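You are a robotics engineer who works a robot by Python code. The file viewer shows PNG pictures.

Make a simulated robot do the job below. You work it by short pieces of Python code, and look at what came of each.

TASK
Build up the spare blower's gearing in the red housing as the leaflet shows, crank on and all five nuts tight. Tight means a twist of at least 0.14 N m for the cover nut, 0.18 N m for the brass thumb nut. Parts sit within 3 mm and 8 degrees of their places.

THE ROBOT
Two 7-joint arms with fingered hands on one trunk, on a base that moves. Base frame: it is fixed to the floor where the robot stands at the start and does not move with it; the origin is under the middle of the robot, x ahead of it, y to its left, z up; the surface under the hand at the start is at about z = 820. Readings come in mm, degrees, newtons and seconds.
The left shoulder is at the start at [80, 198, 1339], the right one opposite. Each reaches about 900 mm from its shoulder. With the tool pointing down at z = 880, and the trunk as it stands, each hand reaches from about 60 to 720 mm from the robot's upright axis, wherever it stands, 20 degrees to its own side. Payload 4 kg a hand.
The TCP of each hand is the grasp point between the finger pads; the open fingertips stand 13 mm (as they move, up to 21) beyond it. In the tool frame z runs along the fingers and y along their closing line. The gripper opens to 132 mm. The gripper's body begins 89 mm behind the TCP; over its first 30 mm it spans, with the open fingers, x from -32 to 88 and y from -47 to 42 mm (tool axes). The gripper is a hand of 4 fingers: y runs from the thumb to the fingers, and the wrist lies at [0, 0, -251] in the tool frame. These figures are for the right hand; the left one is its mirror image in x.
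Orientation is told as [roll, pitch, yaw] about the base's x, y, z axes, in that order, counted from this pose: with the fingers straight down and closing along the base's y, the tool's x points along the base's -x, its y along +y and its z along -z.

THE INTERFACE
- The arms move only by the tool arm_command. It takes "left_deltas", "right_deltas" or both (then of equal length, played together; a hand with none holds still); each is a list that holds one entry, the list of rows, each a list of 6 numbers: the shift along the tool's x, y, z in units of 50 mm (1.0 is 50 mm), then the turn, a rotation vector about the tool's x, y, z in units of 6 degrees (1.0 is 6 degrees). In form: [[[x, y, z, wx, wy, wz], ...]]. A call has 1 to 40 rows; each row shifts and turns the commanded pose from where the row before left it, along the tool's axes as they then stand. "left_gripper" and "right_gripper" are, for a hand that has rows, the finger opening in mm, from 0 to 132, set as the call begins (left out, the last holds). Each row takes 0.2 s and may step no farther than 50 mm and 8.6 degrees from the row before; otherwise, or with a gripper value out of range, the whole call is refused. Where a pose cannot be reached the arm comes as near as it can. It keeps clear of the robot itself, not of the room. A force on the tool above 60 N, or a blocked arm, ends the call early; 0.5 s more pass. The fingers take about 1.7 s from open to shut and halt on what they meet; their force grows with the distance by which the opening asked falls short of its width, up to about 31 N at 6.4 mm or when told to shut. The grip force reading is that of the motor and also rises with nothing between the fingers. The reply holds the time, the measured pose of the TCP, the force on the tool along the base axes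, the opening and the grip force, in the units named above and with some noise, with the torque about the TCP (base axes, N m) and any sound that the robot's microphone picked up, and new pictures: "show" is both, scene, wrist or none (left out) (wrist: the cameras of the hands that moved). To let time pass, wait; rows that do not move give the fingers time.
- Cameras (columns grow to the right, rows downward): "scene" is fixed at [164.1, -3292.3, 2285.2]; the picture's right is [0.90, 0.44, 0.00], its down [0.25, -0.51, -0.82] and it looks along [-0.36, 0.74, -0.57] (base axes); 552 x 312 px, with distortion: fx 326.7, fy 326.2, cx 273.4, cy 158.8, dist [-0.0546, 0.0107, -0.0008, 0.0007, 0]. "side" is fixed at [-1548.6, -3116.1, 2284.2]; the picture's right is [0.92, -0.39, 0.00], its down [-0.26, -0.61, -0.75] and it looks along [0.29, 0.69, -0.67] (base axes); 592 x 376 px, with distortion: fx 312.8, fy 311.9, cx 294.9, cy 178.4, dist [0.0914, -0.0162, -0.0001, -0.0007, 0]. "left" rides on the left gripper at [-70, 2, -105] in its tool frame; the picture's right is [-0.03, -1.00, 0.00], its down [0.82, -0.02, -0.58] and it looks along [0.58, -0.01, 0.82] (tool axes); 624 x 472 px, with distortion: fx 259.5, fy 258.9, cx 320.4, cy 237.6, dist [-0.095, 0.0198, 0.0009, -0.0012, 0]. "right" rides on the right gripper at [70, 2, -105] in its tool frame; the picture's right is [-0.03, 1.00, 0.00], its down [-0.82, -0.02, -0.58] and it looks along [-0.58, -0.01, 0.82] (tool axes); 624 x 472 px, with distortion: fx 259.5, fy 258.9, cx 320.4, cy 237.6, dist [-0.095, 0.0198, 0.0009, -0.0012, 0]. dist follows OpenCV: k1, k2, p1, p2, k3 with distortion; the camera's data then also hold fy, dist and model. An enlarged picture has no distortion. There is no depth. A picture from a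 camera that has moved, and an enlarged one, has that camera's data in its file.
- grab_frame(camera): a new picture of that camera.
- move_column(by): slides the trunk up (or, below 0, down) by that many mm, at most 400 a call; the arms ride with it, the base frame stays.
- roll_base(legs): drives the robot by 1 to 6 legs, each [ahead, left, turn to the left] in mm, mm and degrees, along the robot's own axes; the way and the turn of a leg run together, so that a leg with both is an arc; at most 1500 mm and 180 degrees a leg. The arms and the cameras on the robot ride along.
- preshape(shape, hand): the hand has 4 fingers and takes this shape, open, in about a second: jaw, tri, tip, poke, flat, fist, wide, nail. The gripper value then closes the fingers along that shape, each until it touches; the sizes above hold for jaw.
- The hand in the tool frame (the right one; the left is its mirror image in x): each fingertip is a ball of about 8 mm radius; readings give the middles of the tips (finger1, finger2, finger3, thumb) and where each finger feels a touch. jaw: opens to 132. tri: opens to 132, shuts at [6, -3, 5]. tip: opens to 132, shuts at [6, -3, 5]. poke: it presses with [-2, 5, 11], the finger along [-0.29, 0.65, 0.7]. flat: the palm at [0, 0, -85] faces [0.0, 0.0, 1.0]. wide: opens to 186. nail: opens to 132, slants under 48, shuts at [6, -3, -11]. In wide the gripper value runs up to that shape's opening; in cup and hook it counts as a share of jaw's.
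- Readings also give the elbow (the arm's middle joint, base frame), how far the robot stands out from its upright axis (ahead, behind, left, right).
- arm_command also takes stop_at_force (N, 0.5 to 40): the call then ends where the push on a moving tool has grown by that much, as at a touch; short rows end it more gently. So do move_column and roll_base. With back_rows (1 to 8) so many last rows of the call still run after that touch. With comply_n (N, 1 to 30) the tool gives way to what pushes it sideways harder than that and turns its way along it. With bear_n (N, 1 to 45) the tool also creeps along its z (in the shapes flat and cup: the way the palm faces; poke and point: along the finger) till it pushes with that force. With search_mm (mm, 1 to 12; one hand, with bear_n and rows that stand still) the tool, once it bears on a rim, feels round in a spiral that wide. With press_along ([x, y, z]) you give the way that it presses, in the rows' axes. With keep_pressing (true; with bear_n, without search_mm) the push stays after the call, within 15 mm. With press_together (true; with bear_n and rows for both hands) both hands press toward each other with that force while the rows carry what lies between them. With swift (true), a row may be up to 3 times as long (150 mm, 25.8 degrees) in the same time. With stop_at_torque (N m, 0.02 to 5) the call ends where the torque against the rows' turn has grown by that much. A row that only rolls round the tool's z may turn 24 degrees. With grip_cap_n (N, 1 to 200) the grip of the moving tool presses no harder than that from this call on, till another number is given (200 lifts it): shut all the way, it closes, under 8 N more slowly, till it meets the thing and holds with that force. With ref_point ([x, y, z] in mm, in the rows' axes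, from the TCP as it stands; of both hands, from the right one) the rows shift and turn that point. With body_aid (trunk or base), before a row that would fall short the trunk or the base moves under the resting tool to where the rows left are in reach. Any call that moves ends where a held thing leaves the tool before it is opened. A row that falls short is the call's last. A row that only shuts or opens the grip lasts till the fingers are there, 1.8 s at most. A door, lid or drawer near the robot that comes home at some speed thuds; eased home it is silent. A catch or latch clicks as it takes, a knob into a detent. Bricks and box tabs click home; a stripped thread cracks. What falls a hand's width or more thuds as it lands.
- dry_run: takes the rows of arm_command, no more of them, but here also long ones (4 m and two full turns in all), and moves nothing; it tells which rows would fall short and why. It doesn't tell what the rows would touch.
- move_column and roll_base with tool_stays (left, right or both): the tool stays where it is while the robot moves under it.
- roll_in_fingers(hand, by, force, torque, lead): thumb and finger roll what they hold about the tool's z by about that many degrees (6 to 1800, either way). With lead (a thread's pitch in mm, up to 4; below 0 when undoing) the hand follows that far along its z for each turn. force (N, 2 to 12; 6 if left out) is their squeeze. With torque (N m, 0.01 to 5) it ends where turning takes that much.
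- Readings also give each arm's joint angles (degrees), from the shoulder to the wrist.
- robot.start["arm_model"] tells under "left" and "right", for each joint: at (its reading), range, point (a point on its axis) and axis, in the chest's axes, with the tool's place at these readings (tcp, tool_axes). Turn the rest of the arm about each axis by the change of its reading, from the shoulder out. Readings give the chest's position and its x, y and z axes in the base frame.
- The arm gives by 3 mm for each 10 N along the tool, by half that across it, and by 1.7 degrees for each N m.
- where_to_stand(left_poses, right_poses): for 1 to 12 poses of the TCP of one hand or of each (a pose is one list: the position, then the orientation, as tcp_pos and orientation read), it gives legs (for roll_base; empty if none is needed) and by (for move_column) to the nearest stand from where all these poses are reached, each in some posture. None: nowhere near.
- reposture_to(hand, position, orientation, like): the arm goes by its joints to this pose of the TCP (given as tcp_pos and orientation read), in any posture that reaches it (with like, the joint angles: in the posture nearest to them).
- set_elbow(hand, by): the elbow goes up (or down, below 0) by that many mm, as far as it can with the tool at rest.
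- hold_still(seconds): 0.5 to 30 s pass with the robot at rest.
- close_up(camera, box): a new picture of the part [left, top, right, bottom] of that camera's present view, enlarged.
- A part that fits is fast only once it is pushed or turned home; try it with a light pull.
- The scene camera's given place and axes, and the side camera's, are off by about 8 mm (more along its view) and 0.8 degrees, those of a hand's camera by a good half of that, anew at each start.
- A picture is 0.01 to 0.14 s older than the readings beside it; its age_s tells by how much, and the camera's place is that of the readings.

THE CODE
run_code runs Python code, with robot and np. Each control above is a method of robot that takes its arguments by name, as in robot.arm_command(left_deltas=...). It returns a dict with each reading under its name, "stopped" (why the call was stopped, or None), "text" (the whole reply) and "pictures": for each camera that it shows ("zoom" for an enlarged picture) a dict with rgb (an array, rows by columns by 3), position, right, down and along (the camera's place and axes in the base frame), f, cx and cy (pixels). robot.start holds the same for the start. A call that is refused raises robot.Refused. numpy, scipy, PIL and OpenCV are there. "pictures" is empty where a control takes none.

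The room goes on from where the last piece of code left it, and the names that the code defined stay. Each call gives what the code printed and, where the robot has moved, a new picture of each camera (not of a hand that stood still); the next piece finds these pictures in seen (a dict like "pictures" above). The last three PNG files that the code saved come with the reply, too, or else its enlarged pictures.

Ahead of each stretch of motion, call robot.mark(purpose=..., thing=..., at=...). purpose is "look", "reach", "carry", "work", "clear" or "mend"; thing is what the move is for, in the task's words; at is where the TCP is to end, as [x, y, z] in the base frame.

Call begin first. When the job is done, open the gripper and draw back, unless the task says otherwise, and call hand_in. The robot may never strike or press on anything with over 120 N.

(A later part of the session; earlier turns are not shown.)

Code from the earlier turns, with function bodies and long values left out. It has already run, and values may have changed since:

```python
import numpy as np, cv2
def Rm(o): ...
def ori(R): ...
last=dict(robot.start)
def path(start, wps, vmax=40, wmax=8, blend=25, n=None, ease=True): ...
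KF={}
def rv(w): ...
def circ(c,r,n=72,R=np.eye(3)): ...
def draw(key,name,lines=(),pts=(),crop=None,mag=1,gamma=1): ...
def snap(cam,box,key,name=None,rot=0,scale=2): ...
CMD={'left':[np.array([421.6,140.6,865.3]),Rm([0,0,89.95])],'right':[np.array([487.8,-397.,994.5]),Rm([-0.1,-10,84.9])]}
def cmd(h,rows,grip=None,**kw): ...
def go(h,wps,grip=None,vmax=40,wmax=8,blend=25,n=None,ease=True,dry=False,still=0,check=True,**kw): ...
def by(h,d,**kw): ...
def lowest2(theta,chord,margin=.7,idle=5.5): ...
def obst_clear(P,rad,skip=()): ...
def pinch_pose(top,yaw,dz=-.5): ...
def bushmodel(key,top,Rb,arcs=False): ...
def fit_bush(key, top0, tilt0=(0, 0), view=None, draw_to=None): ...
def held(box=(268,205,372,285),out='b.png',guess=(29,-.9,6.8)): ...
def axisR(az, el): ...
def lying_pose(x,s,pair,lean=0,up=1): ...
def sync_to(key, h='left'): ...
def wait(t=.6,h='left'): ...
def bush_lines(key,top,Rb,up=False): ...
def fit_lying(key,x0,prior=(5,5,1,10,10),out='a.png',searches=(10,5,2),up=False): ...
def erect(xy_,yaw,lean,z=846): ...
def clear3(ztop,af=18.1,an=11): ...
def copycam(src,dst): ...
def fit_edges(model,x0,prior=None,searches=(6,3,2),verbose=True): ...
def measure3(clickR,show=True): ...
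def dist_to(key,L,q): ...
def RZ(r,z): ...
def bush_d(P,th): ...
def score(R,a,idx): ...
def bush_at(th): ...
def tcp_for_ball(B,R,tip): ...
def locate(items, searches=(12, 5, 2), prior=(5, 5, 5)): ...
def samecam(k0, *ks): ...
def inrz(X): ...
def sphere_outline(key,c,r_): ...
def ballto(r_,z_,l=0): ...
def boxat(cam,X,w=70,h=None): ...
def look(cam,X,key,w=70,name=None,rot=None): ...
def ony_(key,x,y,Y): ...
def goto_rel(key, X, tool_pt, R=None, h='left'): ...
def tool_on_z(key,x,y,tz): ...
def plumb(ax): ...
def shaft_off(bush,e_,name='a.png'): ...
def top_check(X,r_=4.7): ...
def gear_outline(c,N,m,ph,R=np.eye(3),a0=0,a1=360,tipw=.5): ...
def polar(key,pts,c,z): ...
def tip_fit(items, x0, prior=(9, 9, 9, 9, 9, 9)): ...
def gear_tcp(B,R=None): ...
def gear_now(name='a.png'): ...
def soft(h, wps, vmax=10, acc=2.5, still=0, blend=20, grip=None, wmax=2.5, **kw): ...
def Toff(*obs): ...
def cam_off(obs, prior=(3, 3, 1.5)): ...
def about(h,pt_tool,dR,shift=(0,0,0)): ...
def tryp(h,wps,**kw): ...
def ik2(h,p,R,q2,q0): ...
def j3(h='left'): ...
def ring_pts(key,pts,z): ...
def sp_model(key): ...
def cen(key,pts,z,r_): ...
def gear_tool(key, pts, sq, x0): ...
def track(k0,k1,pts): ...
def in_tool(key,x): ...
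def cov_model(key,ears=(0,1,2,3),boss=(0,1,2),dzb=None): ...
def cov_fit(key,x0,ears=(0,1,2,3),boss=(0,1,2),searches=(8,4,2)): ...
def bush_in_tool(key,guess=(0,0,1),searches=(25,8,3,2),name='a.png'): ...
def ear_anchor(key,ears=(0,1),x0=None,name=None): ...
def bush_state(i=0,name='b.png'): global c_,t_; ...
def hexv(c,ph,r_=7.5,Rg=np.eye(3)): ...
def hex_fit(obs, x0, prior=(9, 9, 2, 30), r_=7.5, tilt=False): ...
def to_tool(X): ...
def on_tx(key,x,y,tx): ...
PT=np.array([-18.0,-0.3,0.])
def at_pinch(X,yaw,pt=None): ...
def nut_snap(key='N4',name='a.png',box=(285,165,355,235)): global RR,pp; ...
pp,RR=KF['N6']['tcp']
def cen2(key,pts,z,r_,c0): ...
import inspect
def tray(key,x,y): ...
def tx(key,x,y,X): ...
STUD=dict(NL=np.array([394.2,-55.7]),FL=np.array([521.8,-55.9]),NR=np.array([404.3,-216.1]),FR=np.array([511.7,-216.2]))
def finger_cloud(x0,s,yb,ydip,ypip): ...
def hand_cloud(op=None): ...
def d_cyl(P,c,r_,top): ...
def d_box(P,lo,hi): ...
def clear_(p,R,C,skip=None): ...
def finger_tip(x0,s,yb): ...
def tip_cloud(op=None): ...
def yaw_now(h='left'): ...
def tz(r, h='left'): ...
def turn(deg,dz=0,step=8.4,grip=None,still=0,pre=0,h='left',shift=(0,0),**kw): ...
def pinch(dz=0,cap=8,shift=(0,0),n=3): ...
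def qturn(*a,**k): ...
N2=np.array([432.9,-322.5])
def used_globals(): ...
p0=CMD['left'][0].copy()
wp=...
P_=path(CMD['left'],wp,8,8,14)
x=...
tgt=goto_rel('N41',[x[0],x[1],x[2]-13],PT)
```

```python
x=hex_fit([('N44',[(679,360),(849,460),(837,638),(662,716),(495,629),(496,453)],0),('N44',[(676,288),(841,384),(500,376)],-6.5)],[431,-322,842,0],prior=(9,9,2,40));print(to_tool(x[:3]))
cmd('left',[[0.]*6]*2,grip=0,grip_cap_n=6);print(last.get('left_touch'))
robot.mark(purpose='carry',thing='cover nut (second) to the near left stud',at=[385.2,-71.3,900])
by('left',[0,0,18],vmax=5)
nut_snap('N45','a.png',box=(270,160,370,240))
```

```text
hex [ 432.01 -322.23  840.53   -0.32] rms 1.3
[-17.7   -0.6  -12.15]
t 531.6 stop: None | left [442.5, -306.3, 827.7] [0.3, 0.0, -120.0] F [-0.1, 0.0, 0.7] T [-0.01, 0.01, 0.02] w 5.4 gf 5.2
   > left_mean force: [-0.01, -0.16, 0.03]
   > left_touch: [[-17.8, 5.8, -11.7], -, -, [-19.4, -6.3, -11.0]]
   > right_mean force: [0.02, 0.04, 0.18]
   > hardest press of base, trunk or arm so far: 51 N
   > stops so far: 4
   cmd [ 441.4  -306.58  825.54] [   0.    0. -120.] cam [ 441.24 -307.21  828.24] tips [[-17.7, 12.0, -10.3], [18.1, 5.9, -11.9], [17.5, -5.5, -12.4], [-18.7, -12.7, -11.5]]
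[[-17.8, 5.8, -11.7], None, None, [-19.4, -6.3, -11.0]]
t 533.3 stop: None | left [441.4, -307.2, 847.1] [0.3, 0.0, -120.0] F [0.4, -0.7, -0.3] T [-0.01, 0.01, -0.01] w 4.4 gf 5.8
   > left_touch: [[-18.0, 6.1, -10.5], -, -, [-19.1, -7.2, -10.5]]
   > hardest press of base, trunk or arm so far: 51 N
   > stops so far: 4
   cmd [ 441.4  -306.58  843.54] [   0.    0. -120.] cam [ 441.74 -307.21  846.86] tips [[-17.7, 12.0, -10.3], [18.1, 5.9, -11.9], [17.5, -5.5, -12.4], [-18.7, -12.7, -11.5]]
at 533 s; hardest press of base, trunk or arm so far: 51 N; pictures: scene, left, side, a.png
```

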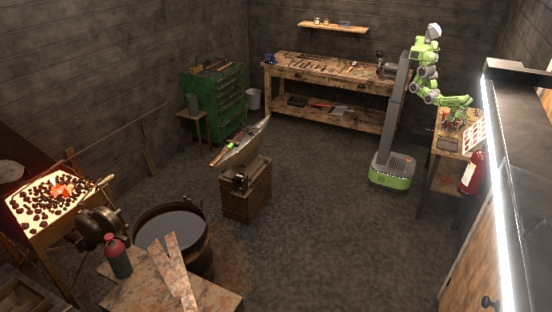

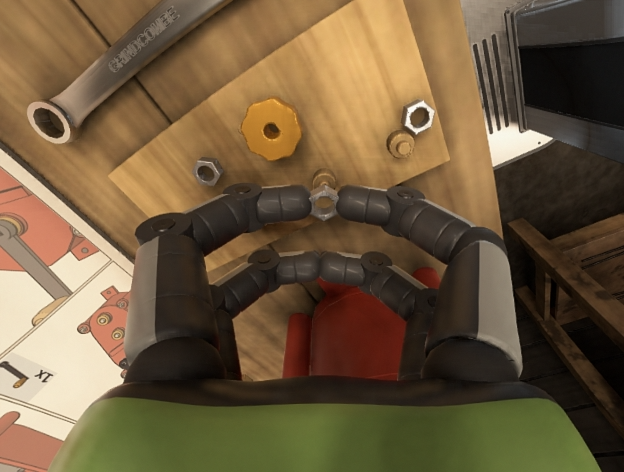

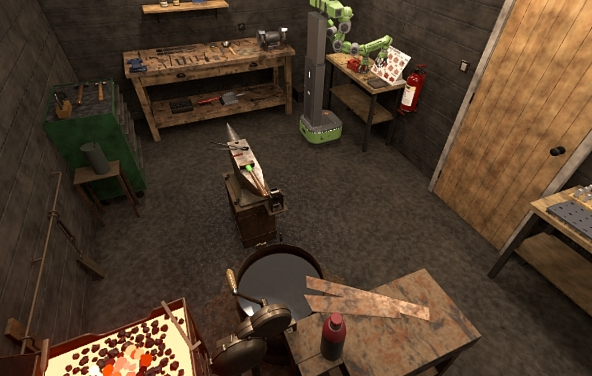

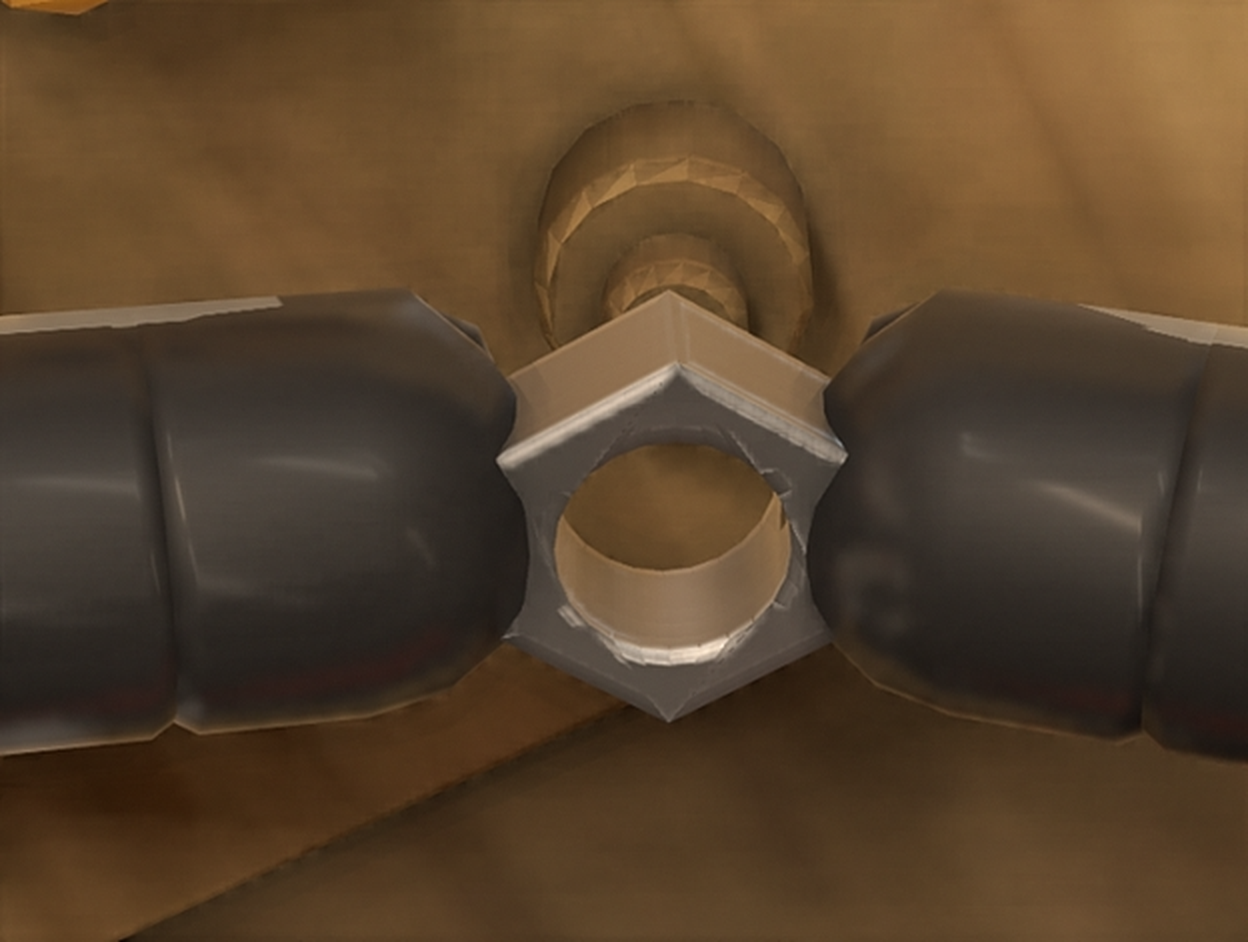

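```python
x=hex_fit([('N45',[(680,363),(847,457),(834,641),(669,722),(503,637),(497,461)],0),('N45',[(670,290)],-6.5)],[432,-322,859,0,0,0],prior=(9,9,2,40,8,8),tilt=True);nt=to_tool(x[:3]);print(nt, RR.T@rv([x[4],x[5],0])@[0,0,1])
p0=CMD['left'][0].copy();S=STUD['NL']
wp=[(p0+[0,-2,50],None),([420,-285,945],Rm([0,0,215])),([392,-130,950],Rm([0,0,100])),at_pinch([*S,940],62),at_pinch([*S,916],62)]
P_=path(CMD['left'],wp,8,8,14);print(min(clear_(a,b,hand_cloud(),'NL') for a,b in P_[4:]))
print(tryp('left',wp,vmax=30,blend=14))
go('left',wp,vmax=30,blend=14,still=2)
nut_snap('N46','a.png',box=(270,140,370,240))
look('right',np.array([*S,912]),'R37',40,'b.png')
```

```text
hex [ 432.43 -321.86  858.65    0.56    0.59   -2.11] rms 2.7
[-17.37  -0.72 -11.77] [-0.03 -0.02 -1.  ]
19.75463148918639
(27, 'every row is in reach')
t 539.4 stop: None | left [384.9, -70.0, 919.2] [0.0, 0.1, 62.2] F [0.4, -0.7, 0.8] T [0.0, 0.01, -0.06] w 4.4 gf 6.1
   > left_mean force: [-0.11, 0.23, -0.03]
   > left_touch: [[-17.9, 6.1, -10.9], -, -, [-18.7, -7.2, -11.1]]
   > right_mean force: [0.15, -0.25, 0.1]
   > hardest press of base, trunk or arm so far: 51 N
   > stops so far: 4
   cmd [385.48 -71.45 916.  ] [ 0.  0. 62.] cam [385.69 -71.06 918.51] tips [[-17.7, 12.0, -10.3], [18.1, 5.9, -11.9], [17.5, -5.5, -12.4], [-18.7, -12.7, -11.5]]
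at 539 s; hardest press of base, trunk or arm so far: 51 N; pictures: scene, left, side, a.png, b.png
```

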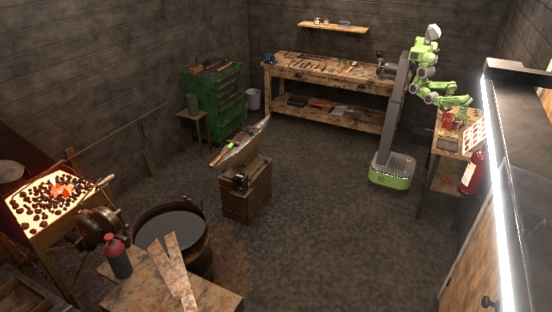

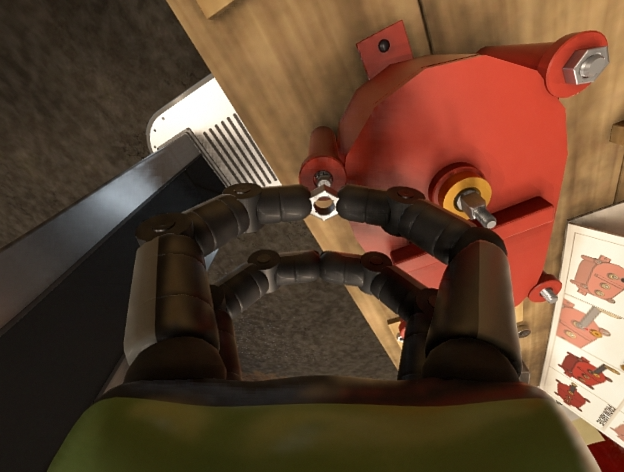

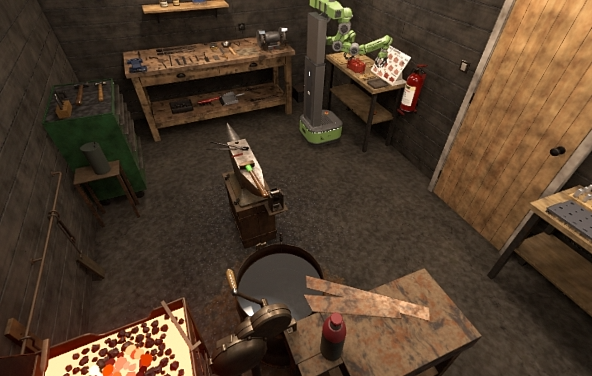

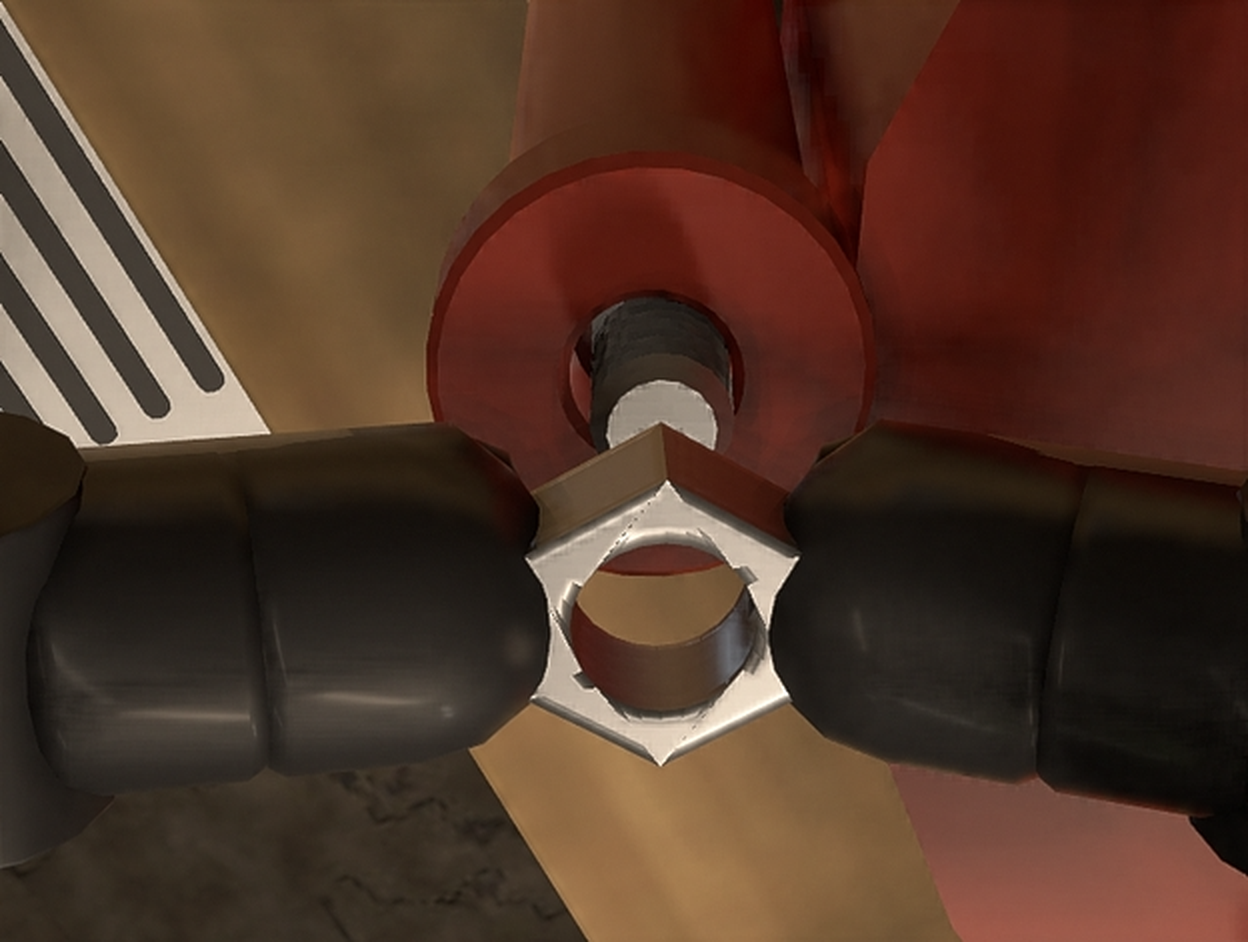

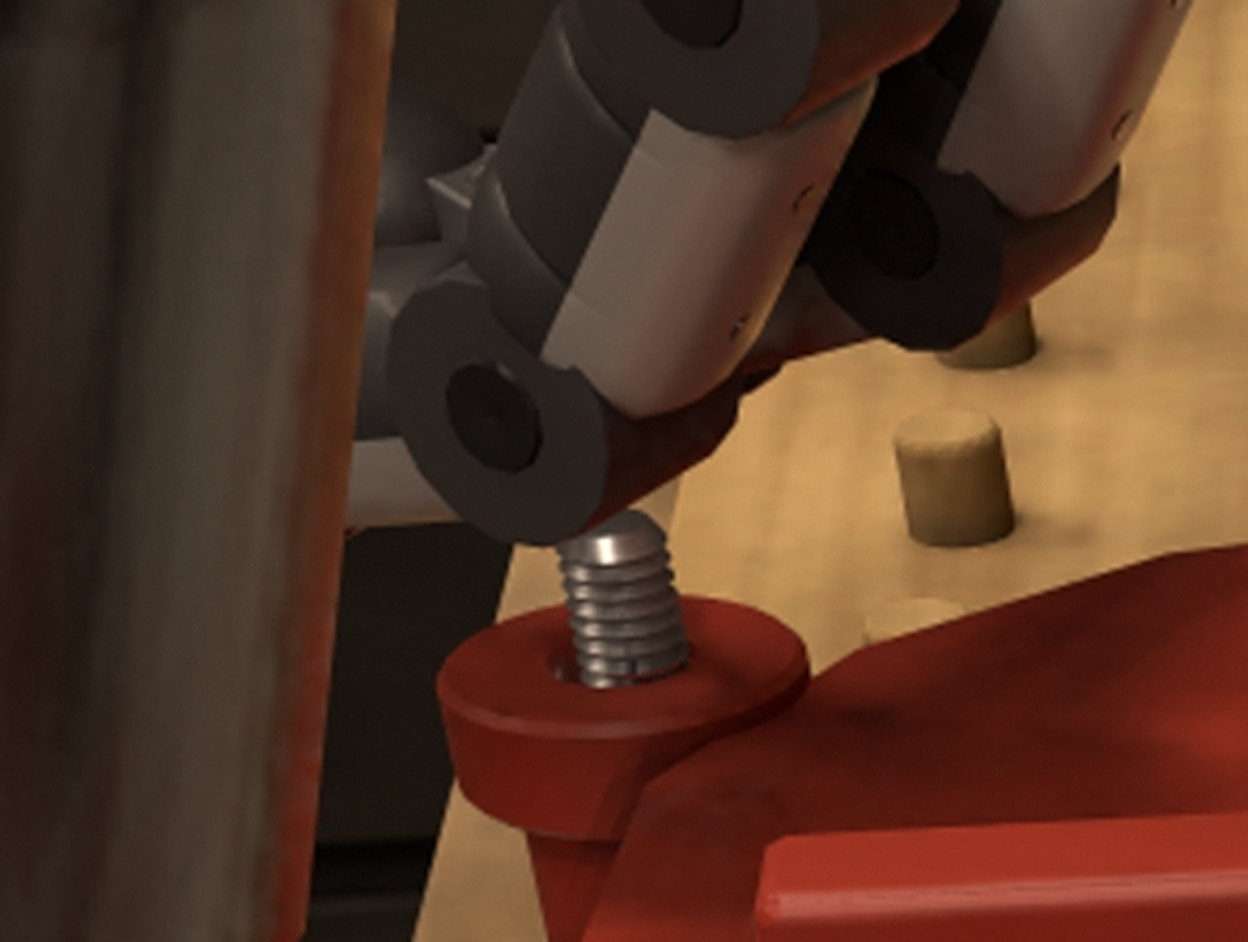

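```python
x=hex_fit([('N46',[(668,480),(800,556),(791,700),(661,765),(530,698),(525,555)],0),('N46',[(661,422)],-6.5)],[394,-56,931,2,0,0],prior=(9,9,3,40,3,3),tilt=True,r_=7.42);nt=to_tool(x[:3]);print('nut',nt)
st=cen2('N46',[(608,430),(613,409),(628,391),(660,380),(690,386),(708,402),(718,432)],909.4,2.8,[394,-56]);print(st)
print('stud in tool',to_tool([st[0],st[1],909.4]))
draw('N46','a.png',lines=[circ([st[0],st[1],909.4],2.8),circ([st[0],st[1],900.6],4),circ([st[0],st[1],900.6],12),hexv(x[:3],x[3],7.42)],crop=(400,120,900,800),mag=1.5)
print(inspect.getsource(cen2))
```

```text
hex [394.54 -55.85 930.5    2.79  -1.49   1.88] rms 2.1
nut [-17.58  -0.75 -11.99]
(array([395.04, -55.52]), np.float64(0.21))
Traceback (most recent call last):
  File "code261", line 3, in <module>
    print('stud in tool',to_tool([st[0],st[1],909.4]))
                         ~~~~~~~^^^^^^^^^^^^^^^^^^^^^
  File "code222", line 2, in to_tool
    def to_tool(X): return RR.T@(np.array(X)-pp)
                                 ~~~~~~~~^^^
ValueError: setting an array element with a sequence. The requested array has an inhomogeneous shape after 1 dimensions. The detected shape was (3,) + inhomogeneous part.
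at 539 s; hardest press of base, trunk or arm so far: 51 N; pictures: none, as the robot has not moved
```

```python
st=st[0]
print('stud in tool',to_tool([st[0],st[1],909.4]))
draw('N46','a.png',lines=[circ([st[0],st[1],909.4],2.8),circ([st[0],st[1],900.6],4),circ([st[0],st[1],900.6],12),hexv(x[:3],x[3],7.42)],crop=(400,120,900,800),mag=1.5)
```

```text
stud in tool [-18.11  -1.08   9.11]
at 539 s; hardest press of base, trunk or arm so far: 51 N; pictures: a.png
```

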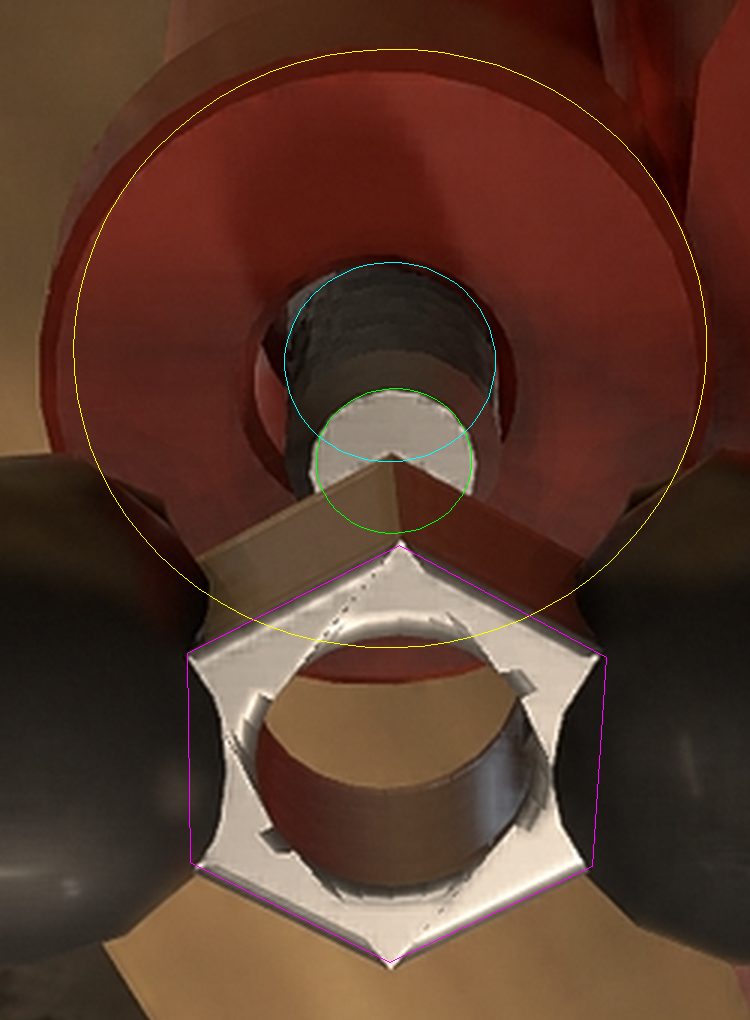

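```python
d_=RR@np.array([0,-0.4,0]);p0=CMD['left'][0].copy()
go('left',[(p0+d_+[0,0,-11],None)],vmax=4,still=1)
nut_snap('N47','c.png',box=(270,160,370,240))
ZT=KF['N47']['tcp'][0][2];print(ZT)
r=by('left',[0,0,898.6-ZT],vmax=1.5,ease=False,stop_at_force=2)
nut_snap('N48','a.png',box=(270,160,370,240))
look('right',np.array([*S,908]),'R38',40,'b.png')
```

```text
t 540.7 stop: None | left [385.6, -71.3, 907.1] [0.0, 0.1, 62.2] F [0.8, 0.7, 0.0] T [-0.01, -0.06, 0.01] w 4.4 gf 5.9
   > left_touch: [[-18.3, 5.3, -10.8], -, -, [-19.5, -7.4, -11.0]]
   > hardest press of base, trunk or arm so far: 51 N
   > stops so far: 4
   cmd [385.84 -71.64 905.  ] [ 0.  0. 62.] cam [386.1  -71.8  906.45] tips [[-17.7, 12.0, -10.3], [18.1, 5.9, -11.9], [17.5, -5.5, -12.4], [-18.7, -12.7, -11.5]]
906.4471327407307
t 542.6 stop: stopped in row 6 (left hand): the force on the tool changed by as much as was asked; the commanded pose now lies on the row's line, as far along as the tool got | left [385.7, -72.2, 900.3] [0.0, 0.2, 62.3] F [-3.0, -0.4, -1.0] T [-0.04, 0.01, 0.07] w 4.1 gf 6.0
   > left_touch: [[-18.3, 5.6, -11.3], -, -, [-19.0, -7.5, -11.4]]
   > hardest press of base, trunk or arm so far: 51 N
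   > stops so far: 4
   > stopped in row 6 (left hand): the force on the tool changed by as much as was asked; the commanded pose now lies on the row's line, as far along as the tool got
   resynced
   cmd [385.79 -72.01 900.04] [ 0.   0.2 62.3] cam [386.   -71.56 899.42] tips [[-17.7, 12.0, -10.3], [18.1, 5.9, -11.9], [17.5, -5.5, -12.4], [-18.8, -11.5, -11.3]]
at 543 s; hardest press of base, trunk or arm so far: 51 N; pictures: scene, left, side, c.png, a.png, b.png
```

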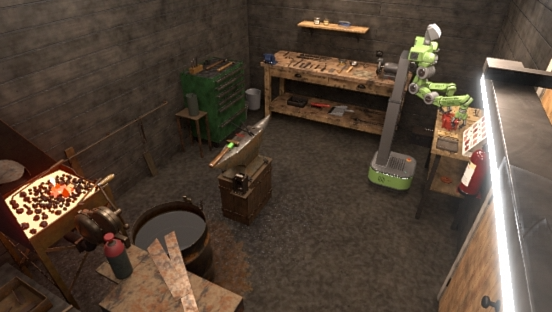

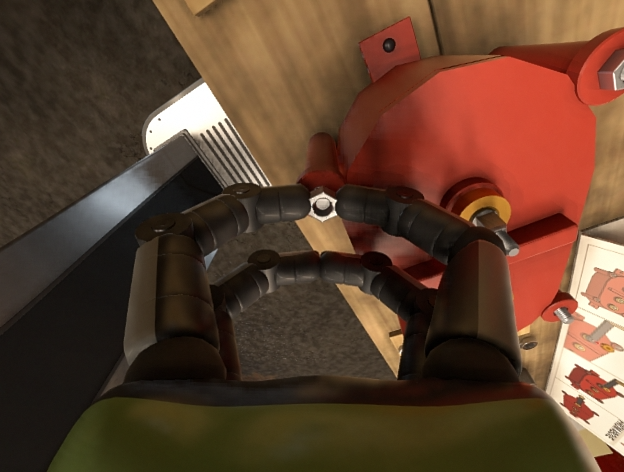

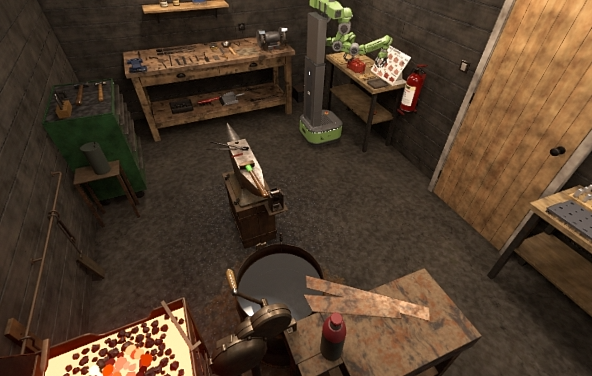

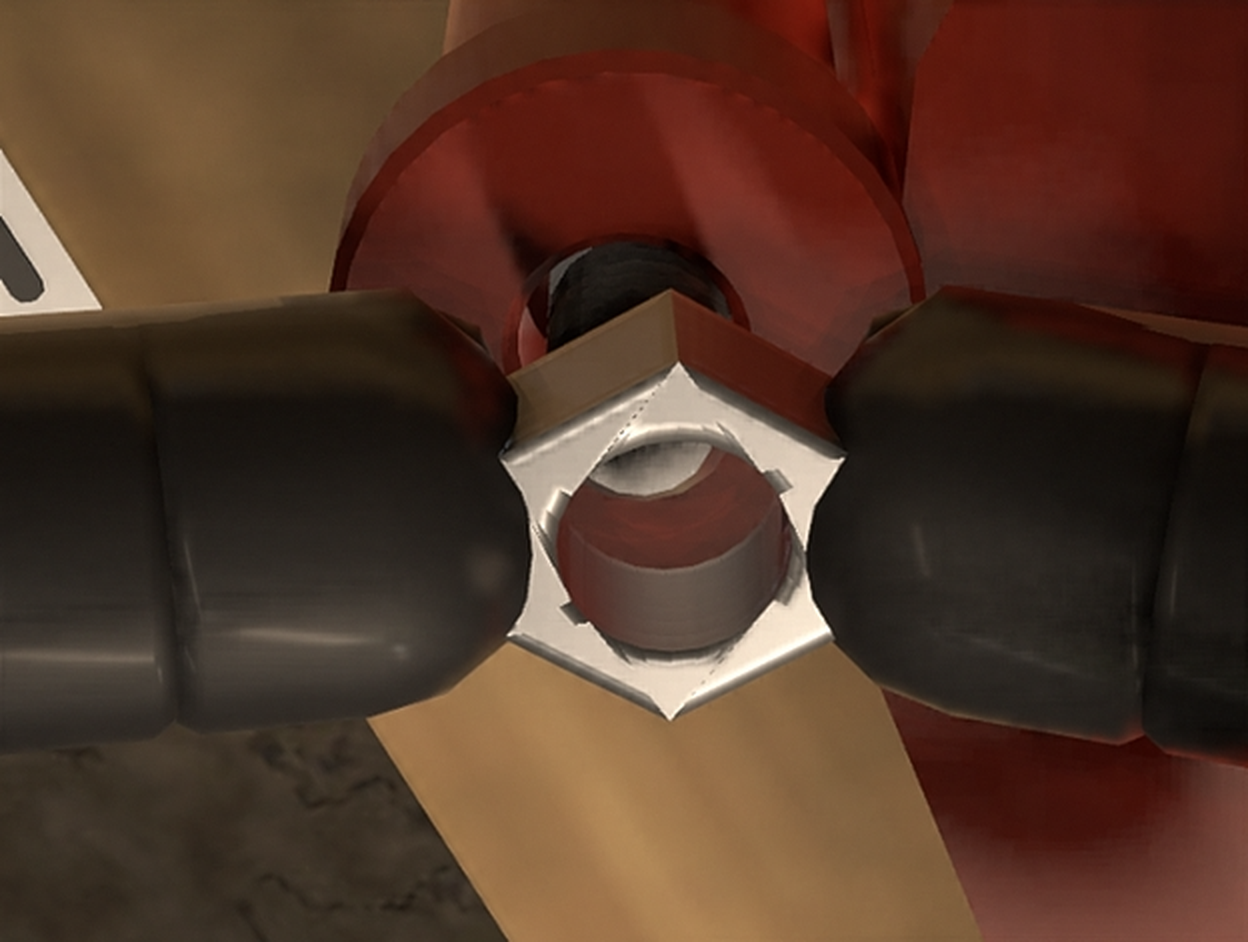

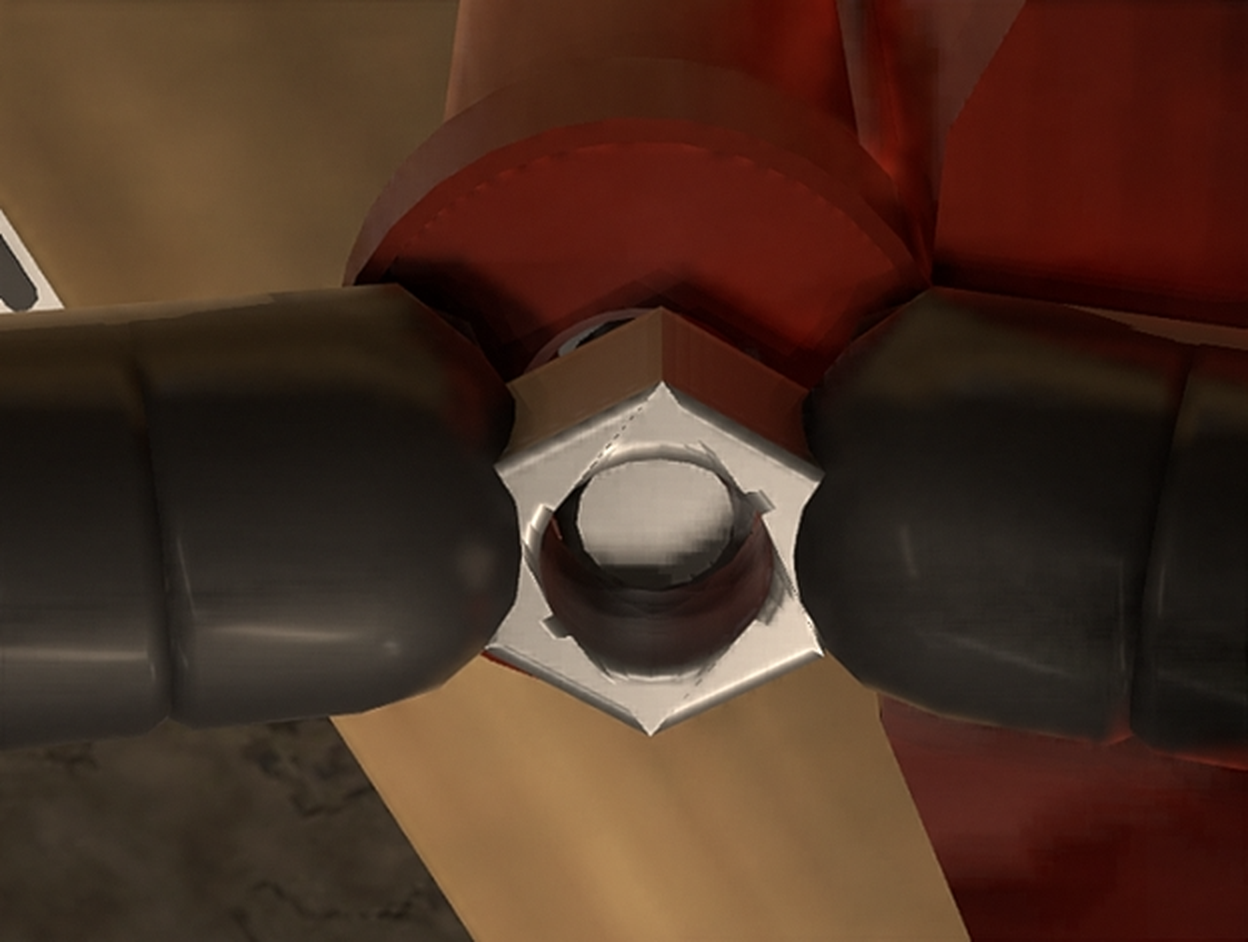

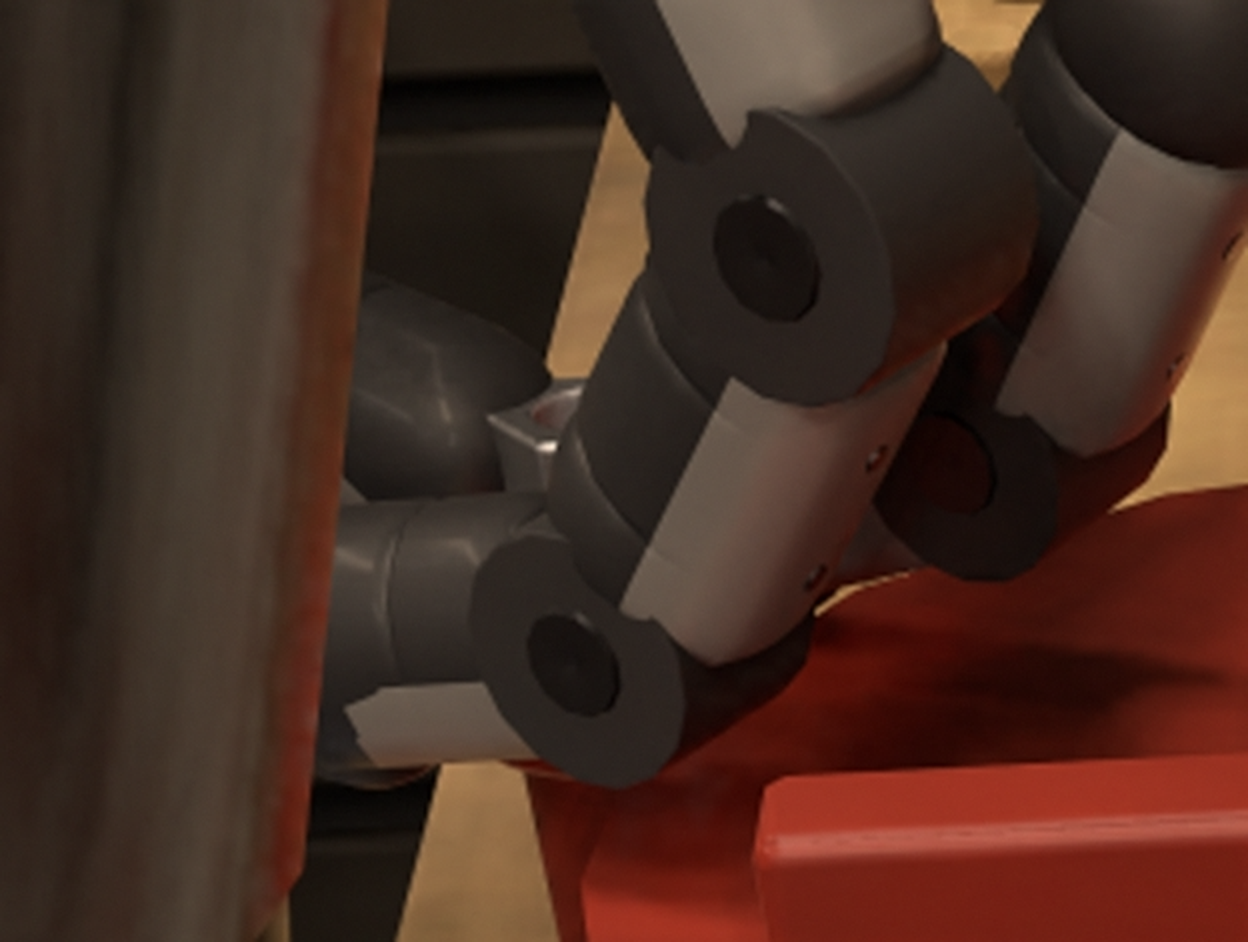

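```python
print([l for l in last['text'].split('\n') if 'allow' in l])
print([(y,round(clear_(*at_pinch([*S,898],y),hand_cloud(),'NL')),round(clear_(*at_pinch([*S,898],y),hand_cloud(17),'NL'))) for y in range(40,95,5)])
robot.mark(purpose='work',thing='cover nut (near left stud)',at=list(map(float,CMD['left'][0])))
r=turn(120,1.2,shift=(-0.6,0),stop_at_torque=0.14)
nut_snap('N49','a.png',box=(270,160,370,240))
look('right',np.array([*S,908]),'R39',40,'b.png')
```

```text
["left joints allow a turn about the tool's z of: [130.0, -240.0]"]
[(40, 17, 12), (45, 14, 9), (50, 12, 6), (55, 11, 4), (60, 11, 3), (65, 10, 4), (70, 9, 5), (75, 10, 7), (80, 11, 5), (85, 8, 2), (90, 5, -1)]
t 546.2 stop: None | left [385.2, -40.6, 898.6] [-0.2, 0.0, -58.0] F [0.8, 2.0, 1.4] T [-0.04, -0.01, 0.05] w 4.7 gf 6.3
   > left_touch: [[-18.4, 6.4, -10.8], -, -, [-17.9, -7.9, -10.0]]
   > hardest press of base, trunk or arm so far: 51 N
   > stops so far: 4
   axis cmd [393.73 -56.16 898.77] true [394.53 -55.82 898.71] yaw -57.69984884997623 tz 0.019 tips [[-17.7, 12.0, -10.3], [18.1, 5.9, -11.9], [17.5, -5.5, -12.4], [-19.1, -13.0, -11.0]] [[-18.4, 6.4, -10.8], None, None, [-17.9, -7.9, -10.0]]
at 546 s; hardest press of base, trunk or arm so far: 51 N; pictures: scene, left, side, a.png, b.png
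```

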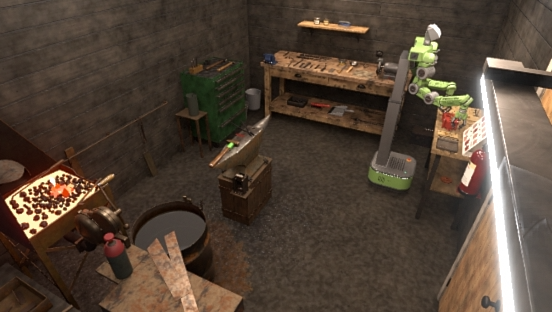

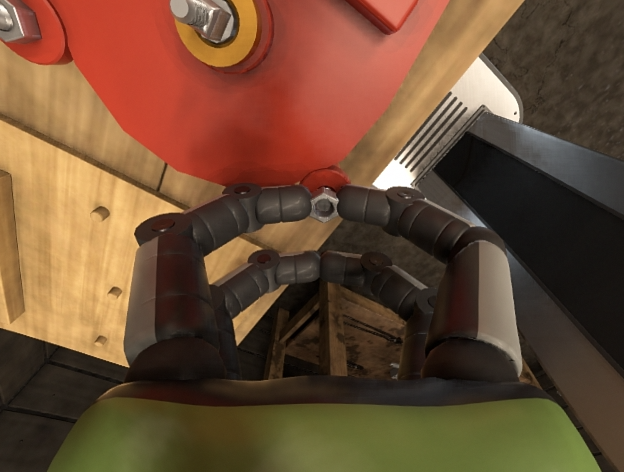

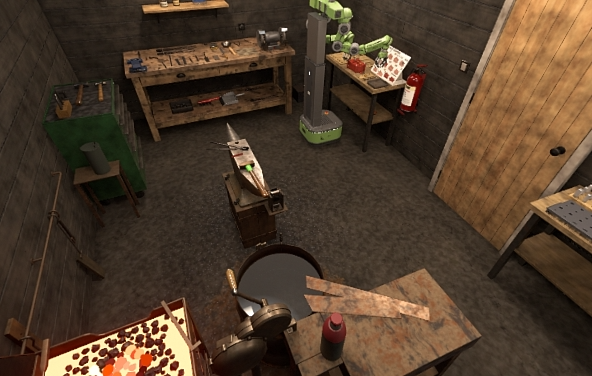

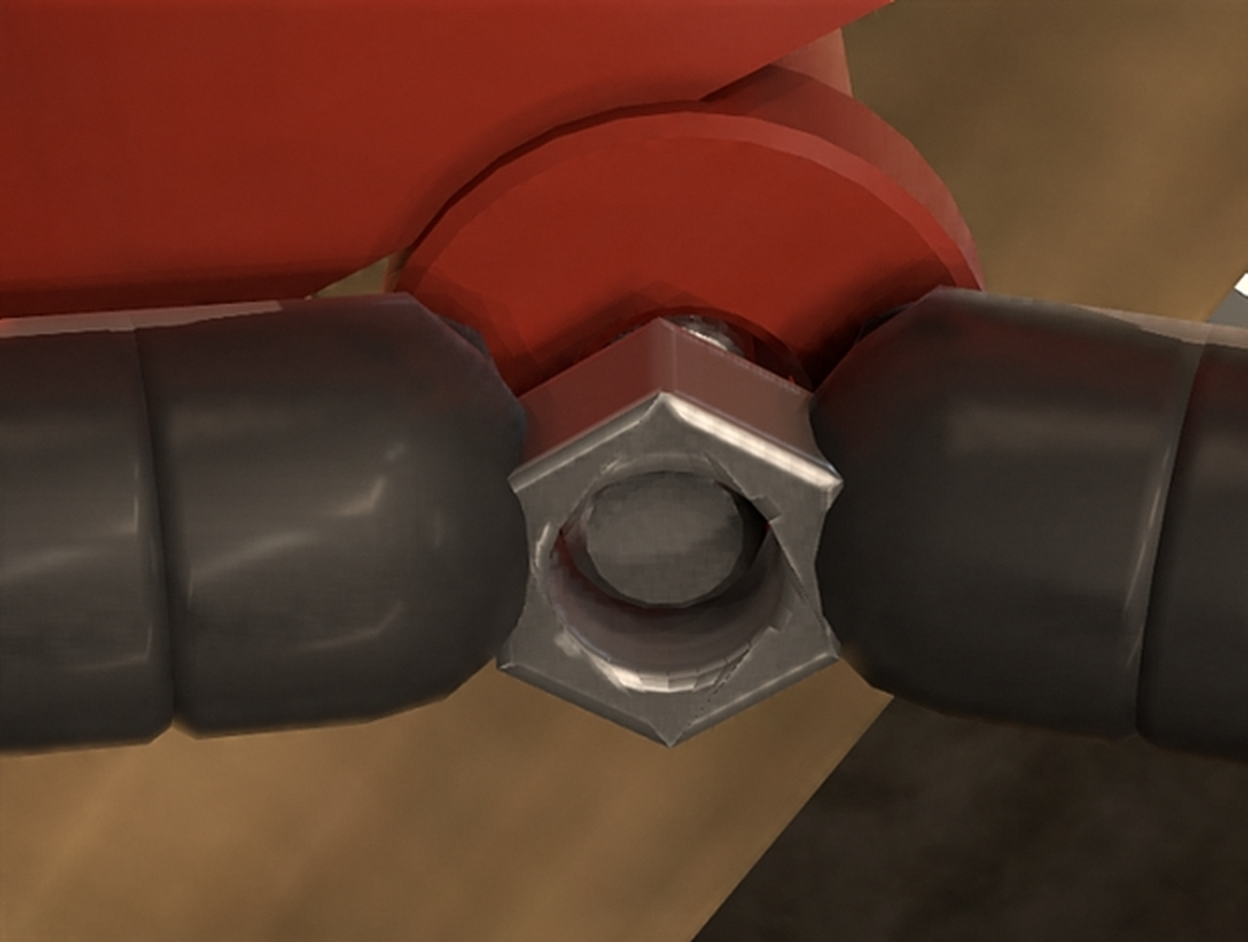

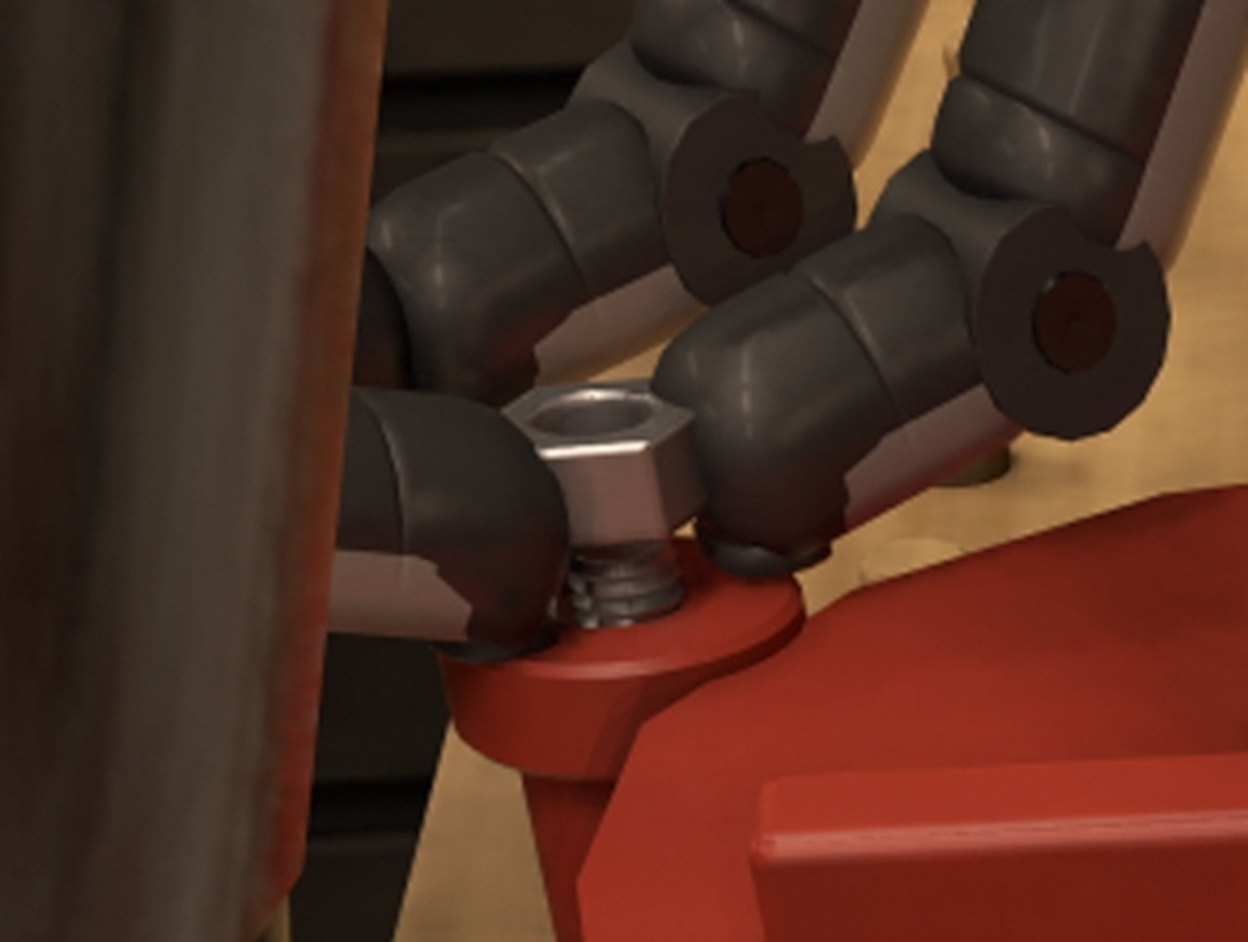

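```python
def strokes(n,deg=120,dz=0,cap=8,op=17,fstep=13,tq=0.14):
    for i in range(n):
        r=qturn(-deg,0,step=18,grip=op,pre=1,swift=True)
        r=qturn(deg,dz,step=fstep,grip=0,grip_cap_n=cap,pre=2,swift=True,stop_at_torque=tq)
        t_=r.get('left_touch')
        if r['stopped'] or not t_ or t_[0] is None or t_[3] is None or np.linalg.norm(r['left_wrist_force'])>9: print('!! check');return False
    return True
strokes(3,dz=0.15)
nut_snap('N50','a.png',box=(270,160,370,240))
look('right',np.array([*S,908]),'R40',40,'b.png')
```

```text
t 549.5 yaw 62.2 tz -0.013 Tz -0.02 F [0.7, 0.5, 0.2] z 899.1 w 17.4 gf 0.0 None None []
t 552.7 yaw -57.8 tz -0.025 Tz -0.01 F [0.0, 1.6, 0.5] z 898.7 w 2.7 gf 8.4 [[-18.8, 6.2, -11.1], None, None, [-18.3, -6.9, -12.4]] None []
t 555.8 yaw 62.2 tz -0.029 Tz -0.03 F [0.2, 0.3, -0.6] z 899.0 w 16.8 gf 0.0 None None []
t 559.1 yaw -57.7 tz -0.017 Tz -0.01 F [-1.4, 3.0, 0.0] z 899.0 w 3.4 gf 8.3 [[-18.2, 7.0, -11.3], None, None, [-16.3, -6.3, -11.0]] None []
t 562.3 yaw 61.9 tz -0.023 Tz -0.02 F [-0.5, -0.6, 0.8] z 900.4 w 16.5 gf 0.0 None None []
t 565.6 yaw -57.8 tz 0.036 Tz 0.06 F [-0.1, 2.7, 1.1] z 898.4 w 4.2 gf 7.9 [[-19.0, 6.8, -11.5], None, None, [-16.6, -6.0, -11.0]] None []
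at 566 s; hardest press of base, trunk or arm so far: 51 N; pictures: scene, side, a.png, b.png
```

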